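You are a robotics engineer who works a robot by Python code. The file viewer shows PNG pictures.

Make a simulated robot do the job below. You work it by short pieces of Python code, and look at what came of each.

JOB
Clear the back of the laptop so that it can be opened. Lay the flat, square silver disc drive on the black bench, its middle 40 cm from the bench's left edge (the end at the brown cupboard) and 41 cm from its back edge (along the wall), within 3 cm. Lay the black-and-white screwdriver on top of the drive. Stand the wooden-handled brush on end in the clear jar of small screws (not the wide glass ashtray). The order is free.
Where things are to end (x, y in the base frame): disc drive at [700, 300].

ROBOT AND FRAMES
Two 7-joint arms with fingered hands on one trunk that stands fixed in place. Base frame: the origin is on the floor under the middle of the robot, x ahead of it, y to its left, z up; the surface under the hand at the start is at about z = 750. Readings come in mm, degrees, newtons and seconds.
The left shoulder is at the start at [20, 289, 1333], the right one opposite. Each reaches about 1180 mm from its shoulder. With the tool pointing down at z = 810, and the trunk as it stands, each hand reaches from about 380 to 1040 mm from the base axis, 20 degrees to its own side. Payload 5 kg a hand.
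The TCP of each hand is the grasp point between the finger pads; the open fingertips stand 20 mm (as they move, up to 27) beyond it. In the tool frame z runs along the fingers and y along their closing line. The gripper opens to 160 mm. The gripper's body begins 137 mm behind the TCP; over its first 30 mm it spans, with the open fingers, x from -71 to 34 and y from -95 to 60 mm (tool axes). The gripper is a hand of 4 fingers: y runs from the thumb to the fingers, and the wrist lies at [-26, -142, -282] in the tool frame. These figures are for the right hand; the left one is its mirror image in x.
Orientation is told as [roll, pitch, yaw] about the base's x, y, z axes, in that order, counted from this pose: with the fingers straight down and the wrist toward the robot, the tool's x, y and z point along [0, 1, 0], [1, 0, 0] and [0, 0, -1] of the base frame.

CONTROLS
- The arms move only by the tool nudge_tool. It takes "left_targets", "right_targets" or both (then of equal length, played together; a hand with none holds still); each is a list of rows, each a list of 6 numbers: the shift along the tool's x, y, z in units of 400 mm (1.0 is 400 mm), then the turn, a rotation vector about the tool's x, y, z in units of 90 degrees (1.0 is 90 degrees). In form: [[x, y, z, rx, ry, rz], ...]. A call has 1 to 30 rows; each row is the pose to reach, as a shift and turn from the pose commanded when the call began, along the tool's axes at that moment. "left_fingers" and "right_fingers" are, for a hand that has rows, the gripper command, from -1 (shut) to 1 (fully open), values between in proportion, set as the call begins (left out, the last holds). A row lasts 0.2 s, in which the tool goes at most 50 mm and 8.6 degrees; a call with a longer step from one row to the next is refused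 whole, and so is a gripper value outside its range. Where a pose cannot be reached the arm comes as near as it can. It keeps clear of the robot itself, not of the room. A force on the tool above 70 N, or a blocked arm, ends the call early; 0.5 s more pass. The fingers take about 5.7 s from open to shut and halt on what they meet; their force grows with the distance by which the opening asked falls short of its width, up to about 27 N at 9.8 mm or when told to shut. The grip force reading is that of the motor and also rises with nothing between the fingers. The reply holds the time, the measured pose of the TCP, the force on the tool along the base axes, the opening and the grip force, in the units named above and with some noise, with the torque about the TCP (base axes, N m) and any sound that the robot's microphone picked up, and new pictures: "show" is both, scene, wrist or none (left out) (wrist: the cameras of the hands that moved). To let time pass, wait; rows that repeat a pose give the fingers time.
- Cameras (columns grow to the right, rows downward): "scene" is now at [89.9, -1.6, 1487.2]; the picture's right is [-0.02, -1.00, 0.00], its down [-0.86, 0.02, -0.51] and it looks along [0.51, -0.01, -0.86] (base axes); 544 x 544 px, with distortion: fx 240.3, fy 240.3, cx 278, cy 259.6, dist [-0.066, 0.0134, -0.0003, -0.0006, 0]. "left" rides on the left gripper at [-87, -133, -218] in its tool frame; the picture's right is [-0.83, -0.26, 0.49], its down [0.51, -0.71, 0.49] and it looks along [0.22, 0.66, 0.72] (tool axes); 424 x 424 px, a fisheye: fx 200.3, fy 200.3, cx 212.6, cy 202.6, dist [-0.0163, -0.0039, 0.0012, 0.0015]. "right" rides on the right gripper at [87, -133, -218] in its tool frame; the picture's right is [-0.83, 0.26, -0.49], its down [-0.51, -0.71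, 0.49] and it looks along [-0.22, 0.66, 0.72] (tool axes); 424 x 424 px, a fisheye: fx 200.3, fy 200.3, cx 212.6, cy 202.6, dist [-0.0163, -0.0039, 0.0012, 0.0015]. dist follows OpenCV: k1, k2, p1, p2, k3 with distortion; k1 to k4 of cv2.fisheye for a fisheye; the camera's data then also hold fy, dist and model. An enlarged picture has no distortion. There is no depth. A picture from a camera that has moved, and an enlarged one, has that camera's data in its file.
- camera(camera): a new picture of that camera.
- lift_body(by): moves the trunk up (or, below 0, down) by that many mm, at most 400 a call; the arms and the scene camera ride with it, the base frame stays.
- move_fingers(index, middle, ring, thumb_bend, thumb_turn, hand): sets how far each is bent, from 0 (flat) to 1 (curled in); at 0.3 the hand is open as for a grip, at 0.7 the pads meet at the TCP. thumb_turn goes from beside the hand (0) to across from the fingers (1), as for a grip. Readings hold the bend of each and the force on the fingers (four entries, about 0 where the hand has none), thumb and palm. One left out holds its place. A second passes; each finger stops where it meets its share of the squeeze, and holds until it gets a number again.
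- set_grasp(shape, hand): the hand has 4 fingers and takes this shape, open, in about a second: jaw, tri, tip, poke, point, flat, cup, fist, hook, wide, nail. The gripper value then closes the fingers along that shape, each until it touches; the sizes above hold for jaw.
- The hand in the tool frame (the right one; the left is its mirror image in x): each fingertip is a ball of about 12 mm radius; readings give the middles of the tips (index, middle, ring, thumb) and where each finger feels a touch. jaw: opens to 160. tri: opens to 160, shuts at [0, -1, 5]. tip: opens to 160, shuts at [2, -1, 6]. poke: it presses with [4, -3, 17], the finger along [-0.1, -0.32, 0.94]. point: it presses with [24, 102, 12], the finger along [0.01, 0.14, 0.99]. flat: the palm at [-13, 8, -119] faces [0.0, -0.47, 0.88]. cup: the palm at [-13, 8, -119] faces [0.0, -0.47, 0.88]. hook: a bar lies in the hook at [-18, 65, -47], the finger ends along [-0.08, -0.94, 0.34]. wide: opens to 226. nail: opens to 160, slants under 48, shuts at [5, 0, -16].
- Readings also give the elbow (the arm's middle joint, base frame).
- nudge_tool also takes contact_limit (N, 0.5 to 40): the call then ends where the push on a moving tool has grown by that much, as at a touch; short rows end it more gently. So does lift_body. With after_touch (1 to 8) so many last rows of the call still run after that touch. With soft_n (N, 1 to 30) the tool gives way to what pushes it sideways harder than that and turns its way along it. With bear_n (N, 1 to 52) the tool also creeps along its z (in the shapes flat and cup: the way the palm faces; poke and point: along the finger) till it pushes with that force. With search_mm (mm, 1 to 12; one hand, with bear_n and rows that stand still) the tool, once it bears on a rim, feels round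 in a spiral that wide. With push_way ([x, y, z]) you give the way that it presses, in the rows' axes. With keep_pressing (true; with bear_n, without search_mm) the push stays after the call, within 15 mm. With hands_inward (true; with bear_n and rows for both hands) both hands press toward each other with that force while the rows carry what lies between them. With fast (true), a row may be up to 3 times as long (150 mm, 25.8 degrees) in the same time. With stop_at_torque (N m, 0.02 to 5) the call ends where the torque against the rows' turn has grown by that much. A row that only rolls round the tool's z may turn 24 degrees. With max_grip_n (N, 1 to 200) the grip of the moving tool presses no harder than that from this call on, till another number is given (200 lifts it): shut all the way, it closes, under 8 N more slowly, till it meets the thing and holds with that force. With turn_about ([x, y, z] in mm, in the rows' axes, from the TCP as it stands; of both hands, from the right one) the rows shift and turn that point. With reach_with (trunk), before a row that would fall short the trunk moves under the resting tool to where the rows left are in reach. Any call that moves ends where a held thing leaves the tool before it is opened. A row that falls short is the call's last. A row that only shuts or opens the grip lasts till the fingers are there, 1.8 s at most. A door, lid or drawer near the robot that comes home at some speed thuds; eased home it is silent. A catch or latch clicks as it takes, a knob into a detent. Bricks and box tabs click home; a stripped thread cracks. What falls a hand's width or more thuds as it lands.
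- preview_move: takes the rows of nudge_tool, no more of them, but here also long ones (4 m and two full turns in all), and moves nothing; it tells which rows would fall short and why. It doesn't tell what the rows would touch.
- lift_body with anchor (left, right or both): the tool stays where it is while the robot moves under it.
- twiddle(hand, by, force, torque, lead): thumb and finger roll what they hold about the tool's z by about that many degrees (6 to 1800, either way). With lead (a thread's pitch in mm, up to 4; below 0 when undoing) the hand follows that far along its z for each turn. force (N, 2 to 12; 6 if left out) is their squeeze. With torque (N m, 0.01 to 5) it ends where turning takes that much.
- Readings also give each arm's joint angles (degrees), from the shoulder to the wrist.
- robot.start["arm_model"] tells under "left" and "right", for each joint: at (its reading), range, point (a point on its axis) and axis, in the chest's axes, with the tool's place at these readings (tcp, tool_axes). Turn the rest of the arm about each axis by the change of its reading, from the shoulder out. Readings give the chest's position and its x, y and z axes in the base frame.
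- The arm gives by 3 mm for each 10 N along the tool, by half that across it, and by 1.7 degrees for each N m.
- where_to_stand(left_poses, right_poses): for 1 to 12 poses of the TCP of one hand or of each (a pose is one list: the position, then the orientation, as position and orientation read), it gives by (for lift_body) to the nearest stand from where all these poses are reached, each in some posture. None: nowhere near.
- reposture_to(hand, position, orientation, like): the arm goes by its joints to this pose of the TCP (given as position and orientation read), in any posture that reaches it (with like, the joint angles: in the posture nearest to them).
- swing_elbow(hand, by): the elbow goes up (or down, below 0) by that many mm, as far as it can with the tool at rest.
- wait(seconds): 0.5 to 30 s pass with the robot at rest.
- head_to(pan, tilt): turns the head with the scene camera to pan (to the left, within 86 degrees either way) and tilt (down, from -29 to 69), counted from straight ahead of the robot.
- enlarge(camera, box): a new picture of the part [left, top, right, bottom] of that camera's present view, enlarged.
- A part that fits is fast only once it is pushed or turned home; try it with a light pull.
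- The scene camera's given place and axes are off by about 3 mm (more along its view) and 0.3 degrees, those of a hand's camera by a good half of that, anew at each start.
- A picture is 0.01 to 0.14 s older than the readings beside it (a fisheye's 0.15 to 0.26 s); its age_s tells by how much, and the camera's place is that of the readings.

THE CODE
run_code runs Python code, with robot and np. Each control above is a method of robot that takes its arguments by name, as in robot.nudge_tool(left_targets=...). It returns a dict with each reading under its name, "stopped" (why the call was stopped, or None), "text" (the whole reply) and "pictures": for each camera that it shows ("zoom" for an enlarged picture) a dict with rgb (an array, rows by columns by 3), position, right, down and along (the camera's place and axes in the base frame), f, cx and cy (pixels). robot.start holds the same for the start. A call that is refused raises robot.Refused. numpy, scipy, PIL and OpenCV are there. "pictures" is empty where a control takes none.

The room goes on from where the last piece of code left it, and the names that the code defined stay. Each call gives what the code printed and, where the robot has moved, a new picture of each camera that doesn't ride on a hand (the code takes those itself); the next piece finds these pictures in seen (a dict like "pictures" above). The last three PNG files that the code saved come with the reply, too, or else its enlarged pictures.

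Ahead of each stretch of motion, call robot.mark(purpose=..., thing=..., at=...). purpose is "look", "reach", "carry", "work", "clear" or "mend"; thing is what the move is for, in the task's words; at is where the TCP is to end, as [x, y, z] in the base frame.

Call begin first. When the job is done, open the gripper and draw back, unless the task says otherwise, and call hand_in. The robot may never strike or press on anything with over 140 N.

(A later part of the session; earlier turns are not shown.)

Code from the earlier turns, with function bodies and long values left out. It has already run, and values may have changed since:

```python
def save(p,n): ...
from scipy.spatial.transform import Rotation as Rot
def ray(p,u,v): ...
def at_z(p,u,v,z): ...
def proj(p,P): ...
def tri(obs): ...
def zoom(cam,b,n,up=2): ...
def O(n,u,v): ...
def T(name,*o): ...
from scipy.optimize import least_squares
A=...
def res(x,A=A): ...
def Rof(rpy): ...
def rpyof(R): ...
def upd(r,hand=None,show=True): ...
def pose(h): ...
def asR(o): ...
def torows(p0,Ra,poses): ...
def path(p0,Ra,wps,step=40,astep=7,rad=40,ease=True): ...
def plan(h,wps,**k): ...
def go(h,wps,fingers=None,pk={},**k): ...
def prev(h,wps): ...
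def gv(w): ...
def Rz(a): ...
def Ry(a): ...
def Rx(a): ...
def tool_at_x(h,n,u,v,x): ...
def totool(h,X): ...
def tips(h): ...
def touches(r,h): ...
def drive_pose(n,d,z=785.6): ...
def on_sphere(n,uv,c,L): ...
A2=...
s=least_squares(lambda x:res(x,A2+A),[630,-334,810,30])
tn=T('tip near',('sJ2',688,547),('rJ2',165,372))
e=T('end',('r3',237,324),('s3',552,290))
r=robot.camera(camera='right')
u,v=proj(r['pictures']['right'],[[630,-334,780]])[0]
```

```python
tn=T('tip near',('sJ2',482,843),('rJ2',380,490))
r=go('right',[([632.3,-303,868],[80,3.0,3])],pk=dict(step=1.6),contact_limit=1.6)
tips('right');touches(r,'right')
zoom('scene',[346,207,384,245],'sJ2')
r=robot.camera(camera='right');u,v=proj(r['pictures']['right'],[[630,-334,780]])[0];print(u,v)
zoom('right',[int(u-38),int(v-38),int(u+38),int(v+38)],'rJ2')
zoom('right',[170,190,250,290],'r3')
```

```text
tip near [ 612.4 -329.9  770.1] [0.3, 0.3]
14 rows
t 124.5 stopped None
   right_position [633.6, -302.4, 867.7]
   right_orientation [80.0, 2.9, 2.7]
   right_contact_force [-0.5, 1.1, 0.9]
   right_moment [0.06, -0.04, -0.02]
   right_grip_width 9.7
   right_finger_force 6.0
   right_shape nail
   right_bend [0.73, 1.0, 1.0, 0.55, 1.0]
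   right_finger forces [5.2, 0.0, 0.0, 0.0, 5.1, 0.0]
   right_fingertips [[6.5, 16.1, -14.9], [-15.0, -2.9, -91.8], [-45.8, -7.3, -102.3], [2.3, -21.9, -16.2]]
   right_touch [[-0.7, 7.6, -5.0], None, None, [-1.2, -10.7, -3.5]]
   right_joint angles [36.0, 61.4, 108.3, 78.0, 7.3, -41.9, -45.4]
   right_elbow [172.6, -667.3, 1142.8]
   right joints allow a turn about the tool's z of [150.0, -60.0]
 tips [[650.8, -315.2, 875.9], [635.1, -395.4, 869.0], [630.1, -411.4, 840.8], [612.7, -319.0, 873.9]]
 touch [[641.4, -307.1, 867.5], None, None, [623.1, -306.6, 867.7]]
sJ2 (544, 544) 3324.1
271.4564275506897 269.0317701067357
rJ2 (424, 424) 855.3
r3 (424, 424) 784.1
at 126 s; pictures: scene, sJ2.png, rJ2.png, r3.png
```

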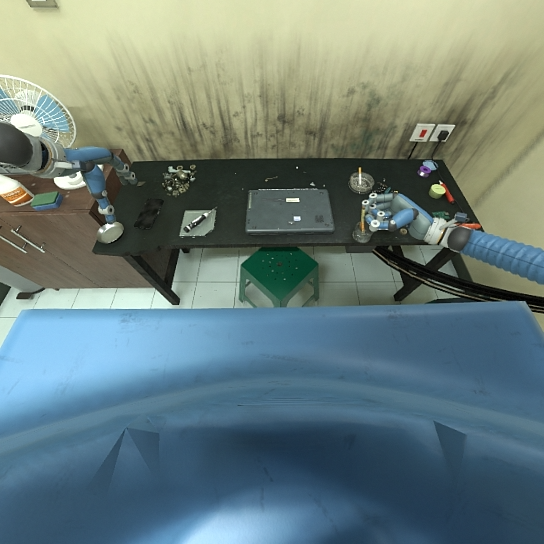

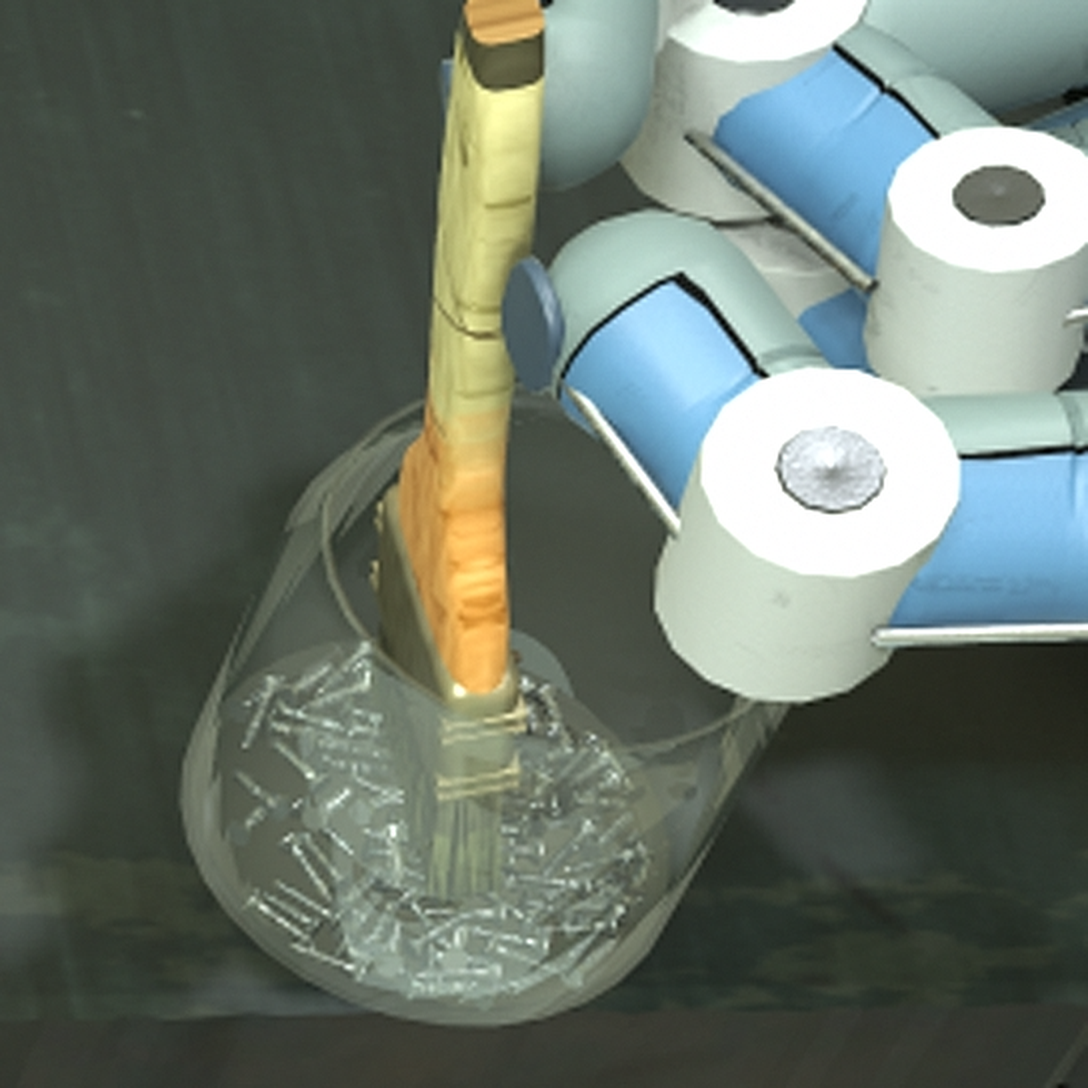

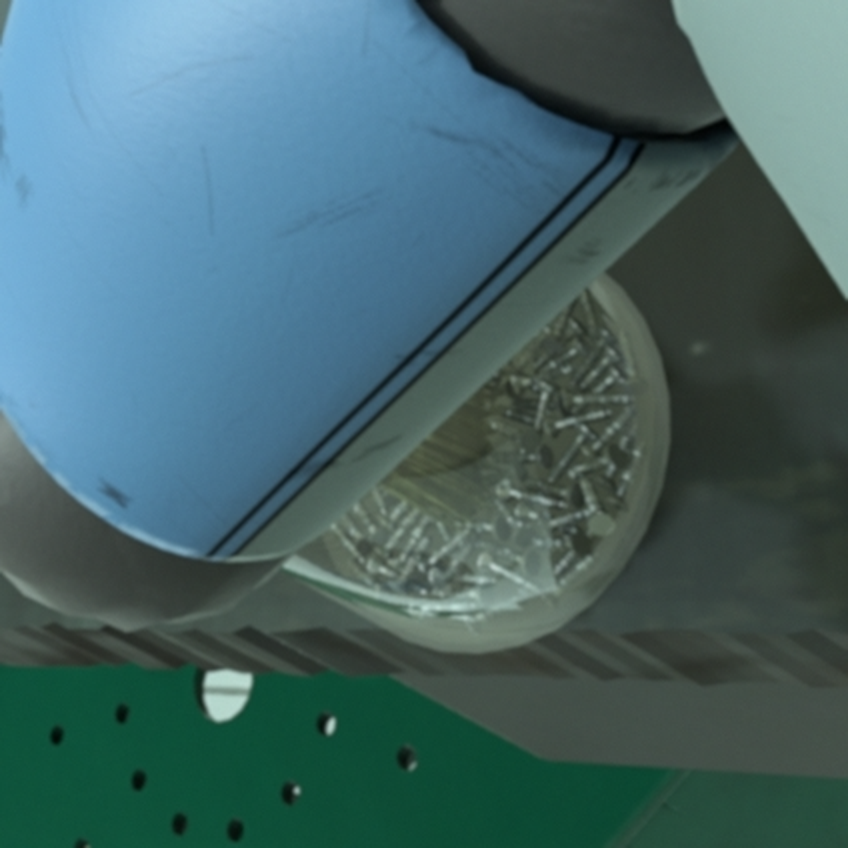

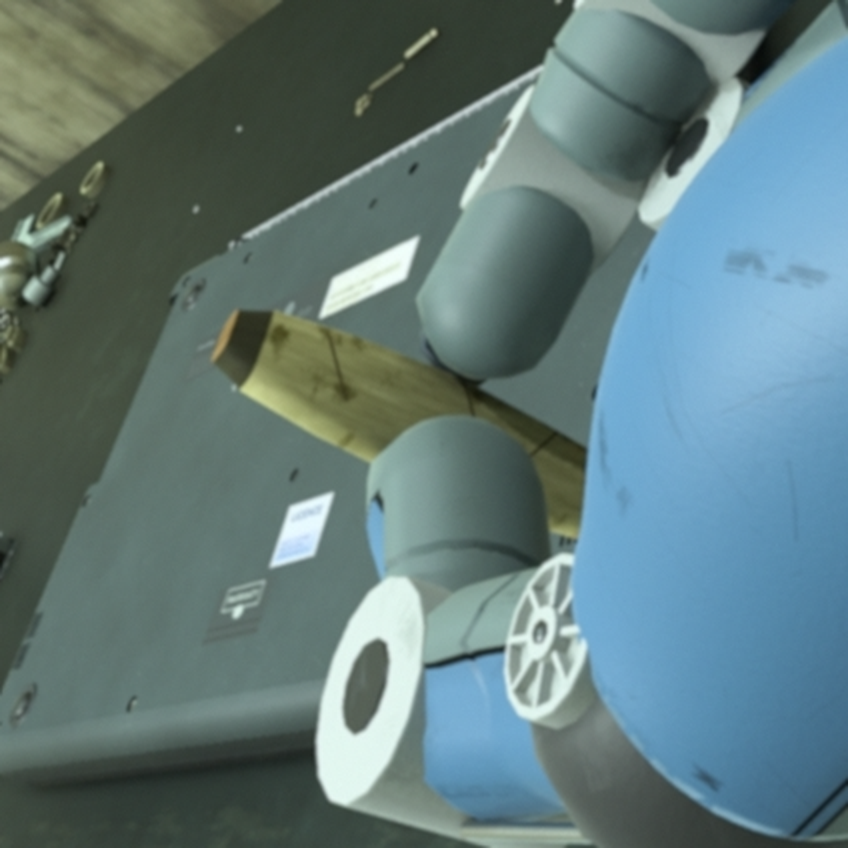

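```python
tn=T('tip near',('sJ2',462,903),('rJ2',470,520))
e=T('end',('r3',226,336),('sJ2',502,14))
lean=np.degrees(np.arctan2(e[1]-tn[1],e[2]-tn[2]));print('lean',lean)
if 7<lean<17:
    robot.mark(purpose='clear',thing='wooden-handled brush',at=[610,-410,960])
    r=upd(robot.nudge_tool(right_targets=[[0]*6],right_fingers=gv(38)),'right')
    tips('right');touches(r,'right')
zoom('scene',[340,200,388,248],'sJ3')
zoom('right',[160,190,310,320],'r3')
```

```text
tip near [ 615.7 -333.2  752.1] [0.5, 0.5]
end [ 631.7 -293.6  909.6] [1.6, 1.6]
lean 14.138040265546664
t 127.2 stopped None
   right_position [633.7, -302.7, 867.6]
   right_orientation [79.9, 3.0, 2.8]
   right_contact_force [-1.2, 0.1, 0.8]
   right_mean force [-0.29, 0.43, 0.14]
   right_moment [0.0, 0.01, 0.01]
   right_grip_width 37.4
   right_finger_force 0.0
   right_shape nail
   right_bend [0.7, 0.93, 0.95, 0.43, 1.0]
   right_finger forces [0.1, 0.0, 0.0, 0.0, 0.0, 0.1]
   right_fingertips [[3.4, 32.6, -15.3], [-14.6, -6.3, -73.4], [-45.7, -11.3, -86.7], [3.2, -32.8, -17.0]]
   right_joint angles [36.0, 61.4, 108.3, 78.0, 7.3, -41.9, -45.3]
   right_elbow [172.6, -667.3, 1142.8]
   right joints allow a turn about the tool's z of [150.0, -60.0]
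 tips [[667.2, -315.5, 871.9], [631.0, -377.7, 866.4], [625.4, -396.6, 838.4], [602.1, -320.4, 875.4]]
 touch []
sJ3 (544, 544) 2628.5
r3 (424, 424) 456.9
at 128 s; pictures: scene, sJ3.png, r3.png
```

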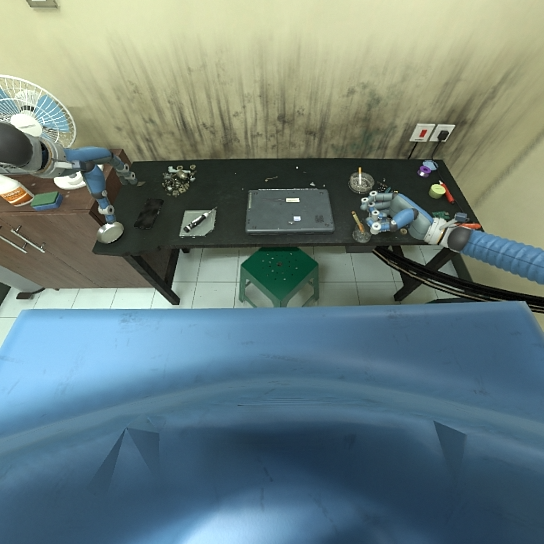

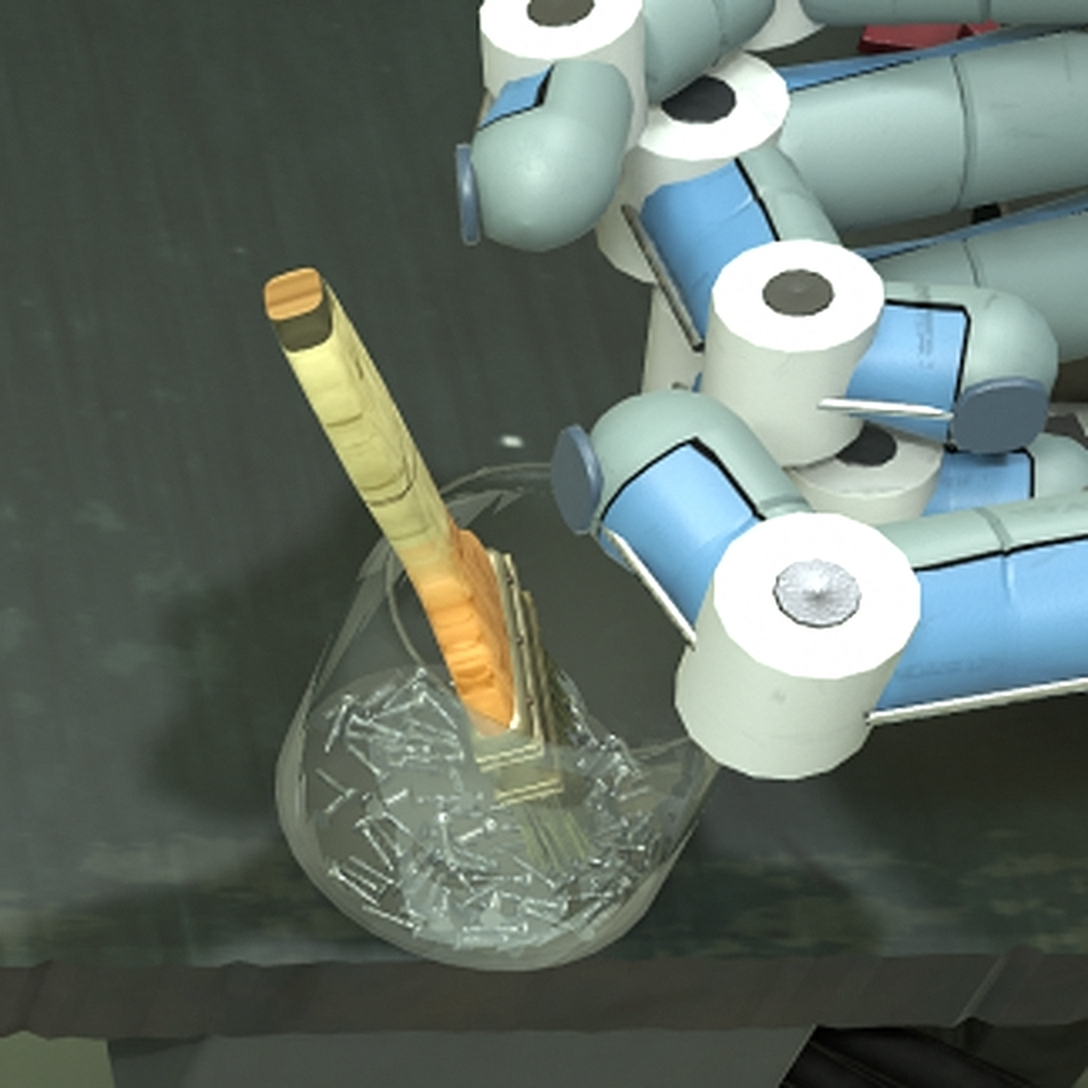

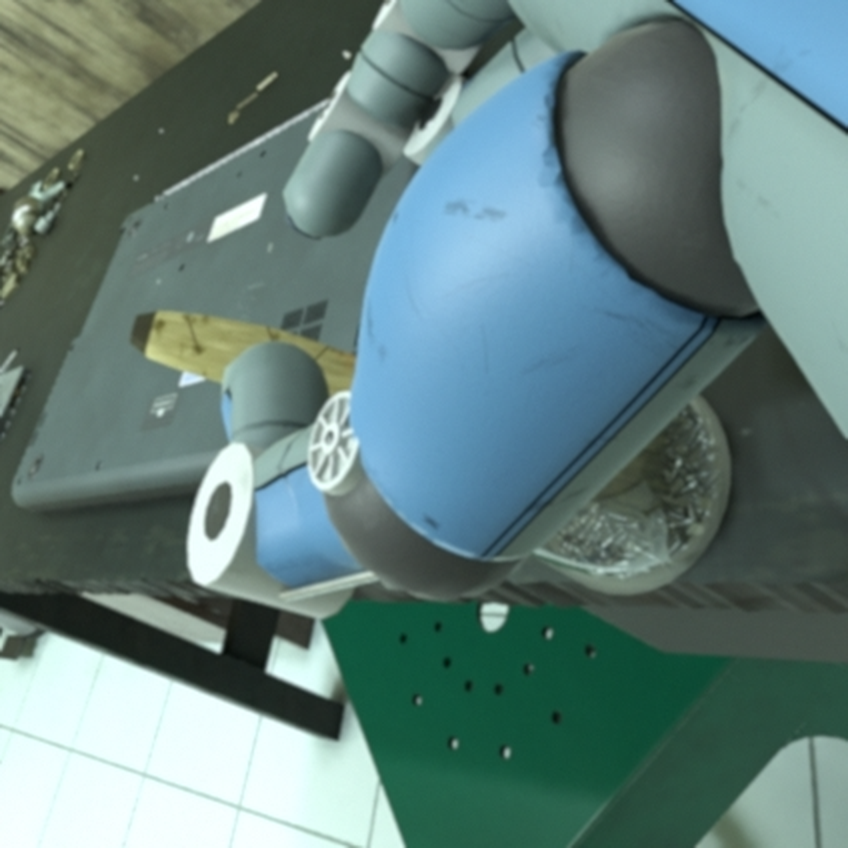

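```python
e=T('end',('r3',133,331),('sJ3',294,292))
tn=at_z(*O('sJ3',568,868),754);print(tn)
T('ferrule near',('sJ3',568,868),('r3',660,512))
print('lean from height',np.degrees(np.arccos((e[2]-754)/160)),'from y',np.degrees(np.arctan2(e[1]-tn[1],e[2]-tn[2])))
zoom('scene',[340,200,388,248],'sJ4')
zoom('right',[233,231,309,307],'rJ3')
```

```text
end [ 623.  -261.2  893.2] [1.1, 1.1]
[ 614.9 -344.7  754. ]
ferrule near [ 617.8 -345.7  751.9] [1.2, 1.2]
lean from height 29.55522849470815 from y 30.95020951544822
sJ4 (544, 544) 2628.5
rJ3 (424, 424) 855.3
at 128 s; pictures: sJ4.png, rJ3.png
```

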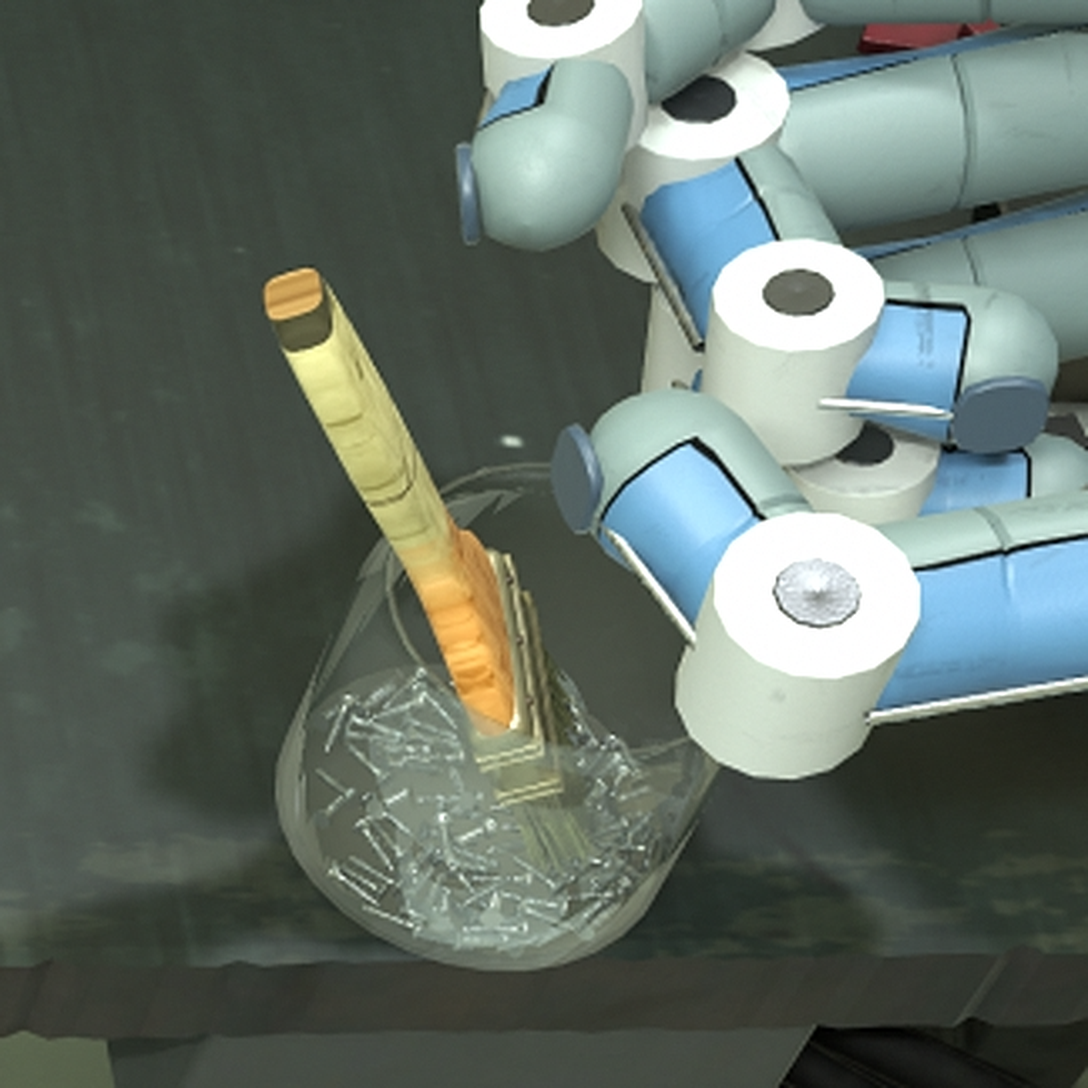

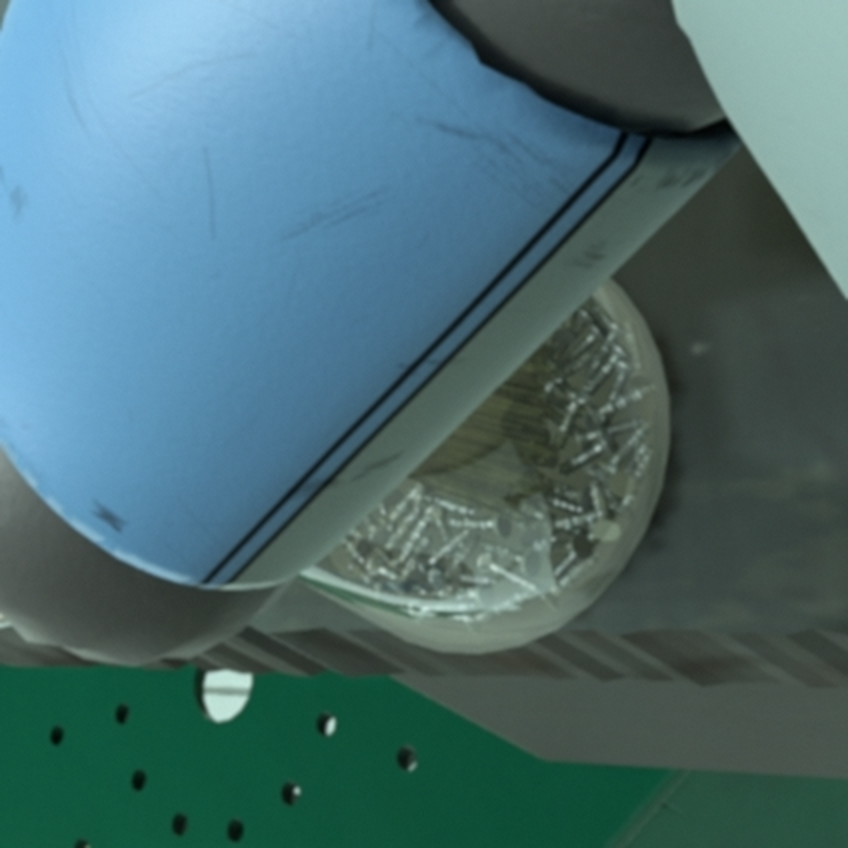

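```python
# brush frame: origin at middle of the bristle end, z to the handle end, x across (to the wall), y normal (to the left)
BM=dict(end=(0,0,160),near=(-19.5,0,0),rn=(-12,-5.7,46),rm=(0,-5.7,46),rf=(12,-5.7,46),knot=(-2.7,-4.5,140))
def fit_brush(obs,x0):
    def f(x):
        R=Rot.from_rotvec(x[3:],degrees=True).as_matrix();out=[]
        for k,n,u,v in obs:
            o,d=ray(*O(n,u,v));X=x[:3]+R@np.array(BM[k])-o;out+=list(X-d*(X@d))
        return out
    s=least_squares(f,x0);R=Rot.from_rotvec(s.x[3:],degrees=True).as_matrix()
    print('tip',s.x[:3],'axis',(R[:,2]*100),'width dir',R[:,0]*100,'lean %.1f'%np.degrees(np.arccos(R[2,2])),'res',np.linalg.norm(s.fun.reshape(-1,3),axis=1))
    return s.x[:3],R
bt,bR=fit_brush([('end','r3',133,331),('end','sJ3',294,292),('near','sJ3',568,868),('near','rJ3',540,525),('rn','sJ3',524,712),('rm','sJ3',513,635),('rf','sJ3',501,565),('knot','r3',198,349)],[635,-344,753,-30,0,0])
A3=[('sJ3',p) for p in [(388,590),(400,630),(425,668),(640,753),(690,742),(520,464),(480,471),(440,492)]]
s=least_squares(lambda x:res([x[0],x[1],806.3,30.6],A3),[630,-334]);print('jar',s.x,s.fun)
zoom('scene',[353,218,373,238],'sJ5')
```

```text
tip [ 634.1 -344.3  755.8] axis [-6.6 51.8 85.3] width dir [99.7  0.6  7.4] lean 31.5 res [1.7 0.9 0.1 2.1 2.7 0.4 1.8 1.2]
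jar [ 630.2 -333. ] [ 0.3  0.  -0.2 -0.   0.3 -0.   0.2 -0.1]
sJ5 (544, 544) 3339.7
at 128 s; pictures: sJ5.png
```

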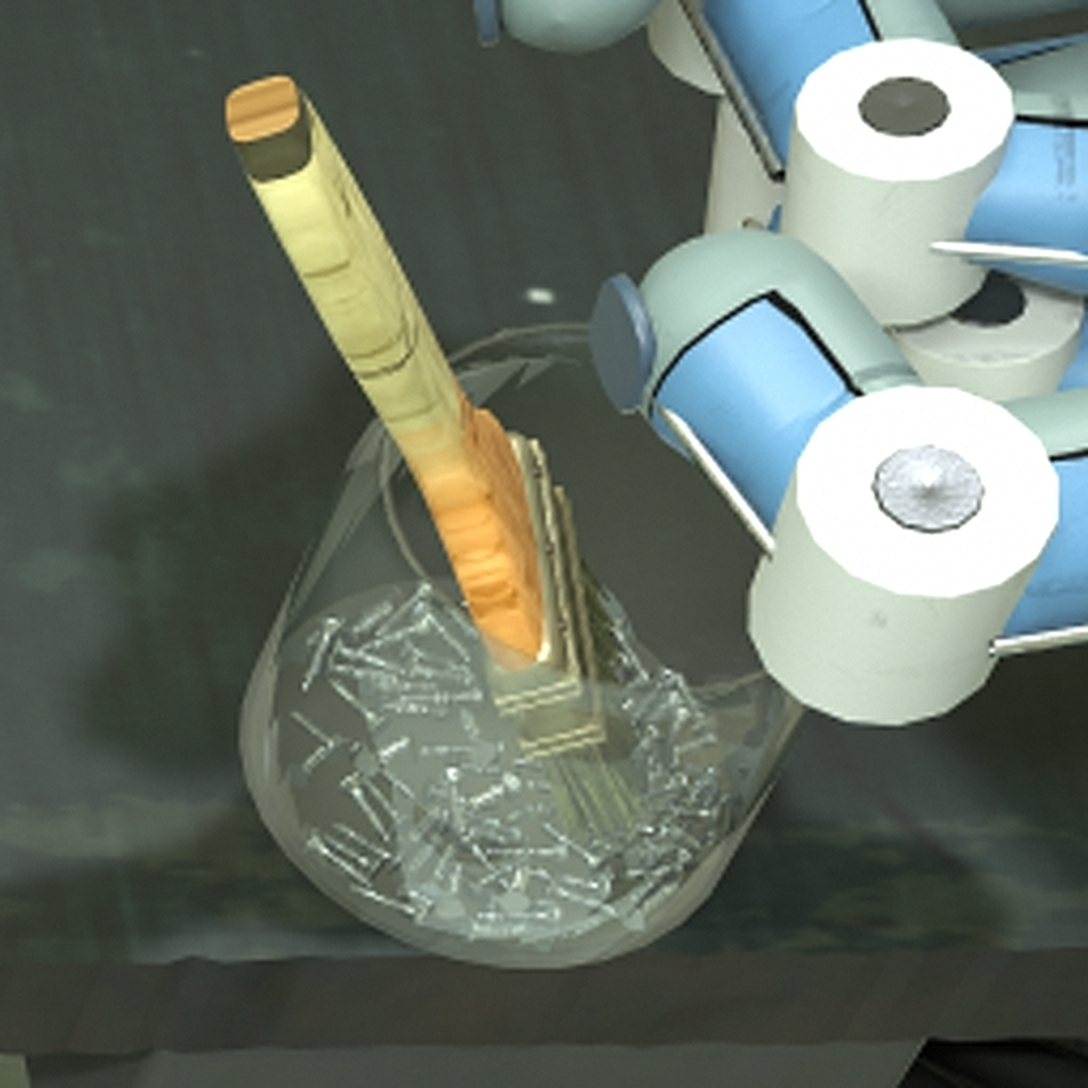

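```python
G=np.array([626,-282,858.7]);gp=np.array([4,-1,-16.])
Rg=bR@Rof([75,0,0]);Pg=G-Rg@gp
print(Pg,rpyof(Rg))
tipf=np.array([631.5,-343.8,755.0]);bRf=Rx(8)
Rf=bRf@Rof([75,0,0]);Pf=tipf+bRf@(bR.T@(Pg-bt));print(Pf,rpyof(Rf))
p0,Ra=pose('right')
pv=robot.preview_move(right_targets=torows(p0,Ra,[(Pg,Rg),(Pf,Rf),(Pf+[-15,-80,90],Rof([70,0,0]))]))['text'];print(pv)
if 'every row' in pv:
    robot.mark(purpose='mend',thing='wooden-handled brush',at=[float(v) for v in Pg])
    r=go('right',[(Pg,Rg)],pk=dict(step=8,astep=4.5))
    tips('right');touches(r,'right')
    zoom('scene',[340,200,388,248],'sJ4')
    zoom('right',[170,190,250,290],'r3')
```

```text
[ 628.  -273.8  844.5] [43.8 -4.2  0.3]
[ 632.4 -345.3  868.5] [83.  0.  0.]
every row is in reach
right fingertips at the last pose, as now bent (base frame): [[649.0, -439.0, 968.0], [611.0, -501.0, 970.0], [607.0, -523.0, 946.0], [584.0, -441.0, 968.0]]
11 rows
t 130.7 stopped None
   right_position [628.2, -273.7, 846.5]
   right_orientation [44.1, -4.3, 0.5]
   right_contact_force [-0.3, -0.6, 0.5]
   right_moment [-0.05, 0.0, -0.01]
   right_grip_width 37.5
   right_finger_force 0.1
   right_shape nail
   right_bend [0.7, 0.93, 0.95, 0.43, 1.0]
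   right_finger forces [0.0, 0.0, 0.0, 0.1, 0.0, 0.0]
   right_fingertips [[3.4, 32.6, -15.3], [-14.6, -6.3, -73.4], [-45.7, -11.3, -86.7], [3.2, -32.8, -17.0]]
   right_joint angles [65.9, 69.7, 76.9, 105.1, -16.1, 0.8, -38.8]
   right_elbow [185.8, -697.5, 1246.8]
   right joints allow a turn about the tool's z of [70.0, 0.0]
 tips [[659.8, -281.6, 862.3], [619.3, -335.3, 888.5], [615.5, -367.0, 876.0], [594.5, -283.5, 858.4]]
 touch []
sJ4 (544, 544) 2628.5
r3 (424, 424) 784.1
at 131 s; pictures: scene, sJ4.png, r3.png
```

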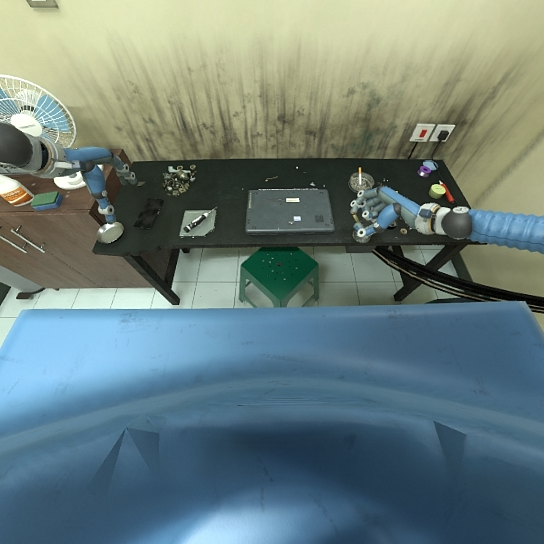

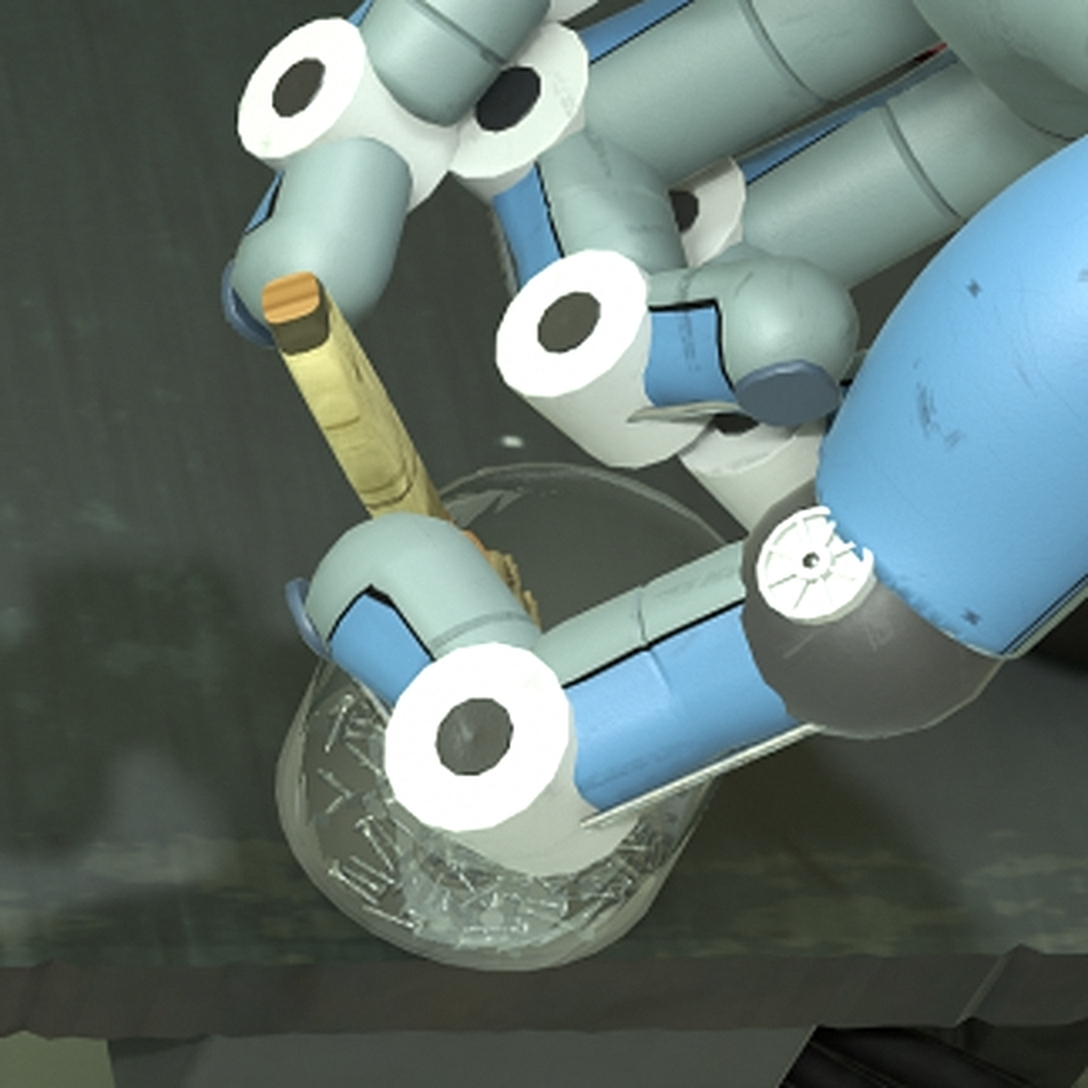

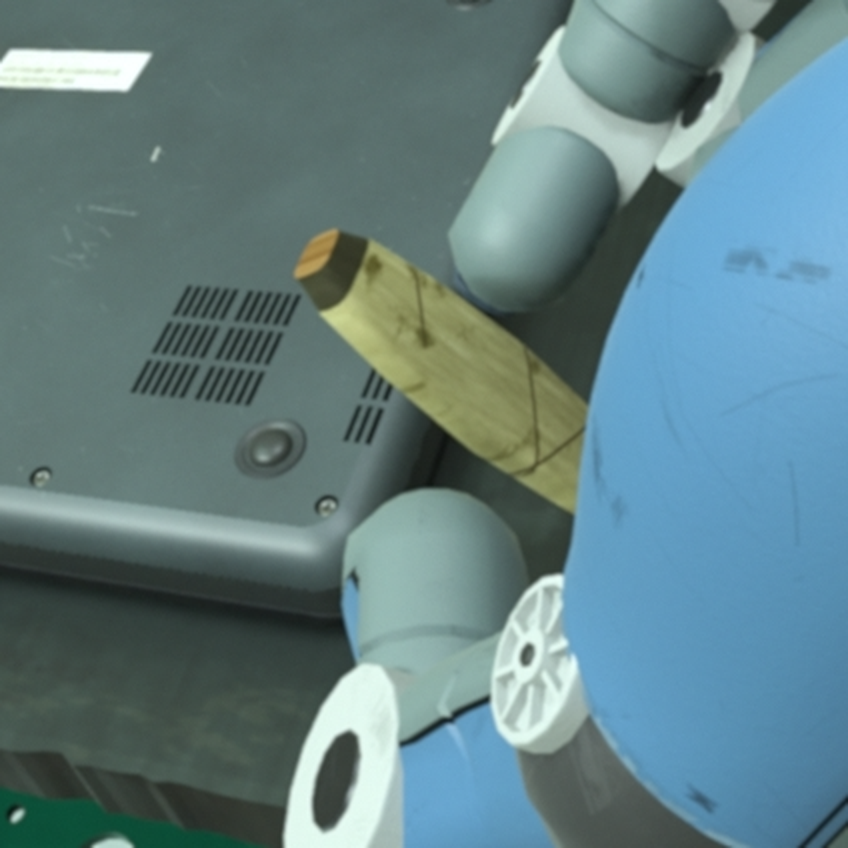

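```python
T('end',('r3',315,255),('sJ4',292,296))
r=upd(robot.nudge_tool(right_targets=[[0]*6]*2,right_fingers=gv(8),max_grip_n=4),'right')
tips('right');touches(r,'right')
zoom('scene',[340,200,388,248],'sJ4')
zoom('right',[170,190,250,290],'r3')
```

```text
end [ 625.1 -261.9  890.5] [1.4, 1.4]
t 132.9 stopped stopped in row 2 (right hand): the held thing left the tool; the commanded pose is now the measured one
   right_position [627.8, -273.7, 846.4]
   right_orientation [43.9, -4.3, 0.7]
   right_contact_force [-0.1, 0.8, 0.1]
   right_mean force [0.09, -0.13, 0.08]
   right_moment [0.01, -0.02, -0.03]
   right_grip_width 13.2
   right_finger_force 4.2
   right_shape nail
   right_bend [0.73, 0.94, 0.96, 0.51, 1.0]
   right_finger forces [2.8, 0.0, 0.0, 0.0, 3.0, 0.1]
   right_fingertips [[5.6, 17.9, -13.8], [-15.0, -6.1, -76.1], [-45.1, -10.8, -90.7], [3.6, -24.2, -16.6]]
   right_touch [[6.0, 6.9, -15.5], None, None, [3.1, -11.6, -15.3]]
   right_joint angles [66.2, 69.7, 76.5, 105.1, -16.1, 0.7, -38.8]
   right_elbow [188.3, -697.4, 1248.9]
   right joints allow a turn about the tool's z of [70.0, -170.0]
 tips [[644.7, -279.0, 861.5], [619.2, -337.4, 890.3], [615.6, -369.2, 879.6], [602.7, -282.9, 859.0]]
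 touch [[633.6, -280.1, 862.2], None, None, [615.3, -282.2, 858.7]]
sJ4 (544, 544) 2628.5
r3 (424, 424) 784.1
at 134 s; pictures: scene, sJ4.png, r3.png
```

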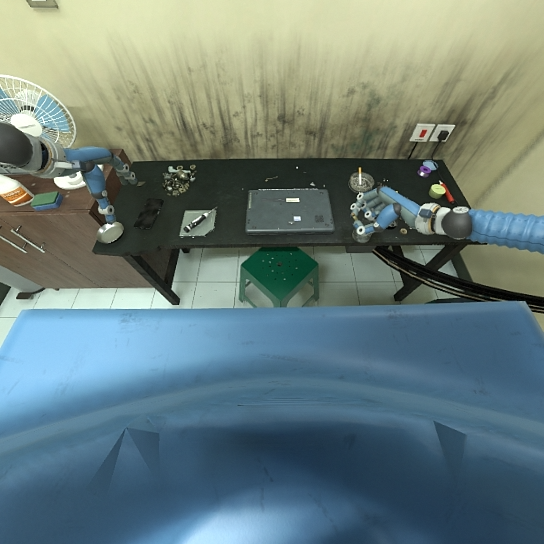

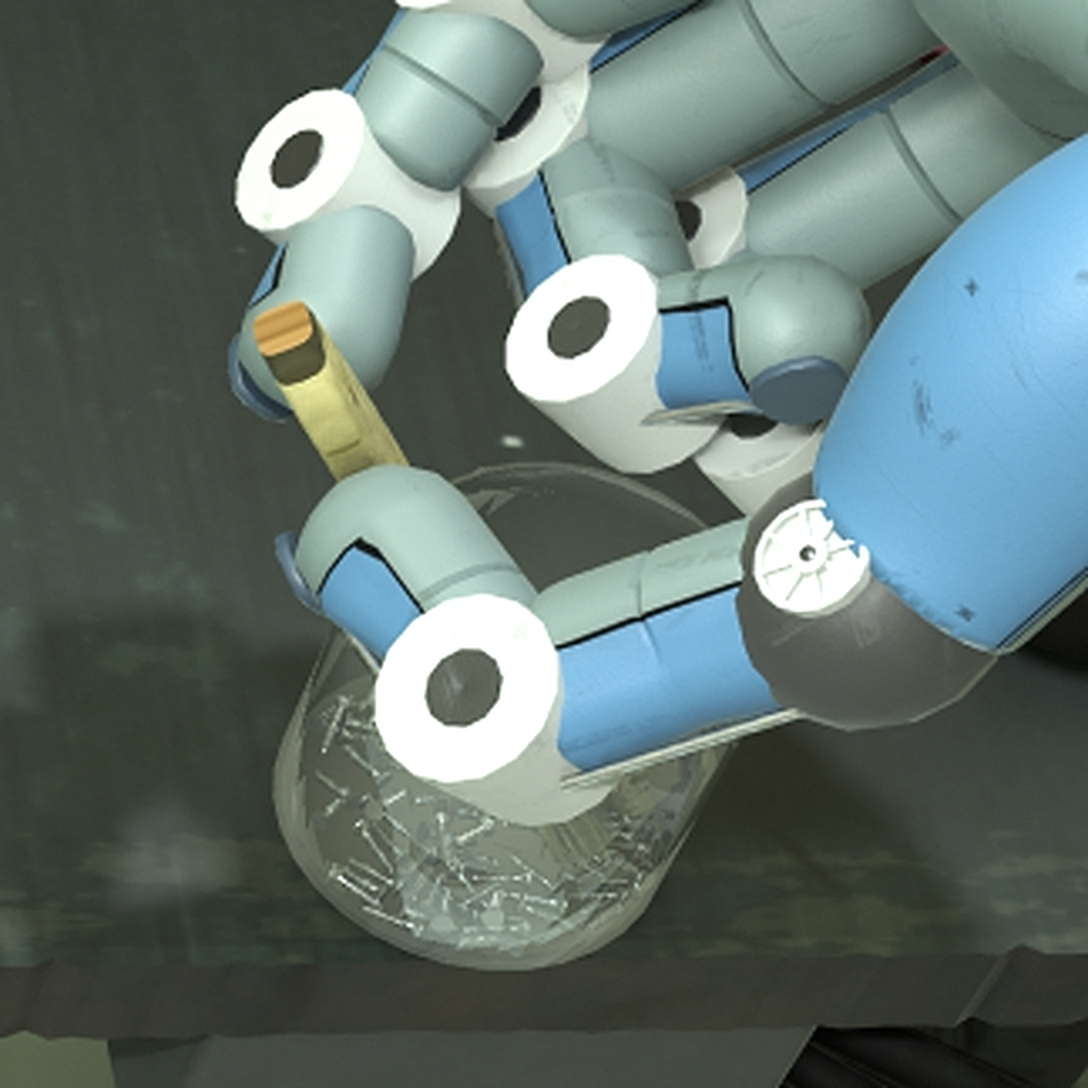

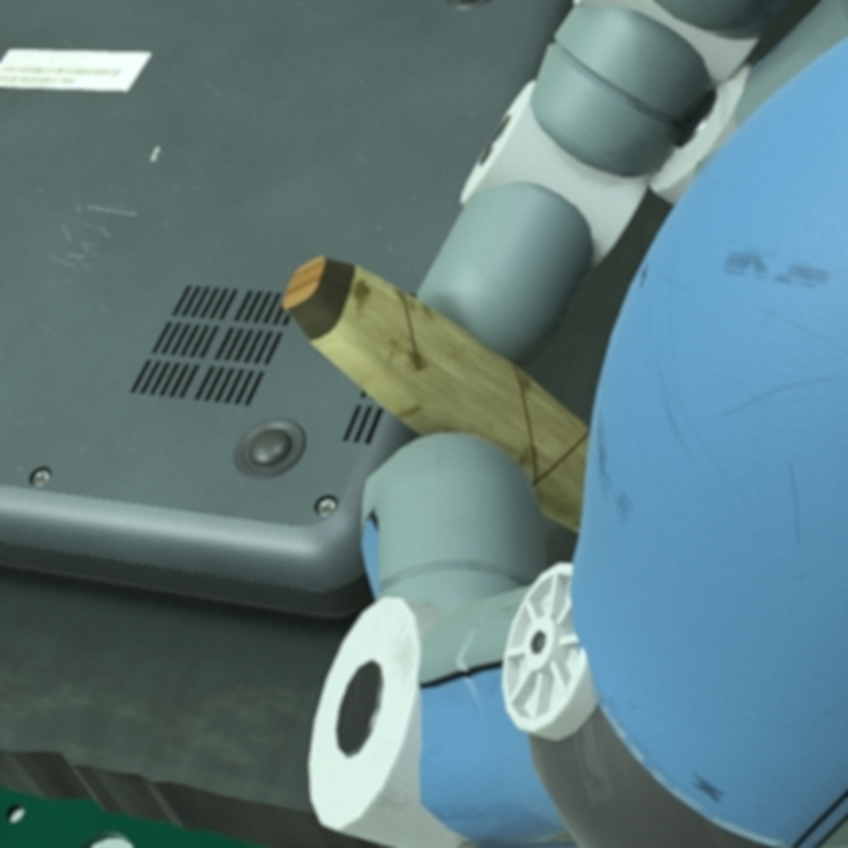

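```python
e=T('end',('r3',304,283),('sJ4',283,328))
bt2=np.array([635,-345,755.]);ax=np.array([624.5,-281.2,860.4])-bt2;ax/=np.linalg.norm(ax)
wx=bR[:,0]-ax*(bR[:,0]@ax);wx/=np.linalg.norm(wx);bR2=np.stack([wx,np.cross(ax,wx),ax],1)
p0,Ra=pose('right');rel=bR2.T@(p0-bt2);Rrel=bR2.T@Ra
ps=[(t+R@rel,R@Rrel) for t,R in path(bt2,bR2,[([632,-344.5,754.5],Rx(7.5))],astep=3.2)]
print(len(ps),ps[-1][0],rpyof(ps[-1][1]))
robot.mark(purpose='mend',thing='wooden-handled brush',at=[float(v) for v in ps[-1][0]])
r=upd(robot.nudge_tool(right_targets=torows(p0,Ra,ps)),'right')
tips('right');touches(r,'right')
zoom('scene',[348,203,390,245],'sJ4')
r=robot.camera(camera='right');u,v=proj(r['pictures']['right'],[[630,-334,780]])[0];print(u,v)
zoom('right',[int(u-38),int(v-38),int(u+38),int(v+38)],'rJ2')
zoom('right',[170,190,250,290],'r3')
```

```text
end [ 621.5 -260.5  887.6] [1.6, 1.6]
15 [ 634.1 -345.9  870.6] [82.5  0.8  0.4]
t 137.0 stopped None
   right_position [633.0, -346.5, 870.1]
   right_orientation [82.3, 0.6, 0.2]
   right_contact_force [-0.5, -0.4, 0.3]
   right_moment [0.04, 0.0, 0.02]
   right_grip_width 13.1
   right_finger_force 4.1
   right_shape nail
   right_bend [0.73, 0.98, 1.0, 0.53, 1.0]
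   right_finger forces [4.6, 0.0, 0.0, 0.0, 4.9, 0.0]
   right_fingertips [[7.0, 17.0, -15.0], [-15.1, -4.5, -86.7], [-45.6, -9.6, -97.7], [3.4, -22.8, -17.1]]
   right_touch [[5.9, 6.2, -15.0], None, None, [3.5, -12.2, -16.2]]
   right_joint angles [30.9, 61.6, 114.1, 73.8, 9.4, -47.5, -47.7]
   right_elbow [156.5, -665.6, 1134.4]
   right joints allow a turn about the tool's z of [150.0, -50.0]
 tips [[650.1, -360.4, 878.9], [628.8, -434.5, 866.8], [623.4, -449.5, 838.1], [610.3, -363.1, 876.0]]
 touch [[639.3, -360.6, 877.9], None, None, [620.9, -362.1, 875.9]]
sJ4 (544, 544) 2994.5
251.41191756831287 274.0930947871749
rJ2 (424, 424) 876.3
r3 (424, 424) 784.1
at 138 s; pictures: scene, sJ4.png, rJ2.png, r3.png
```

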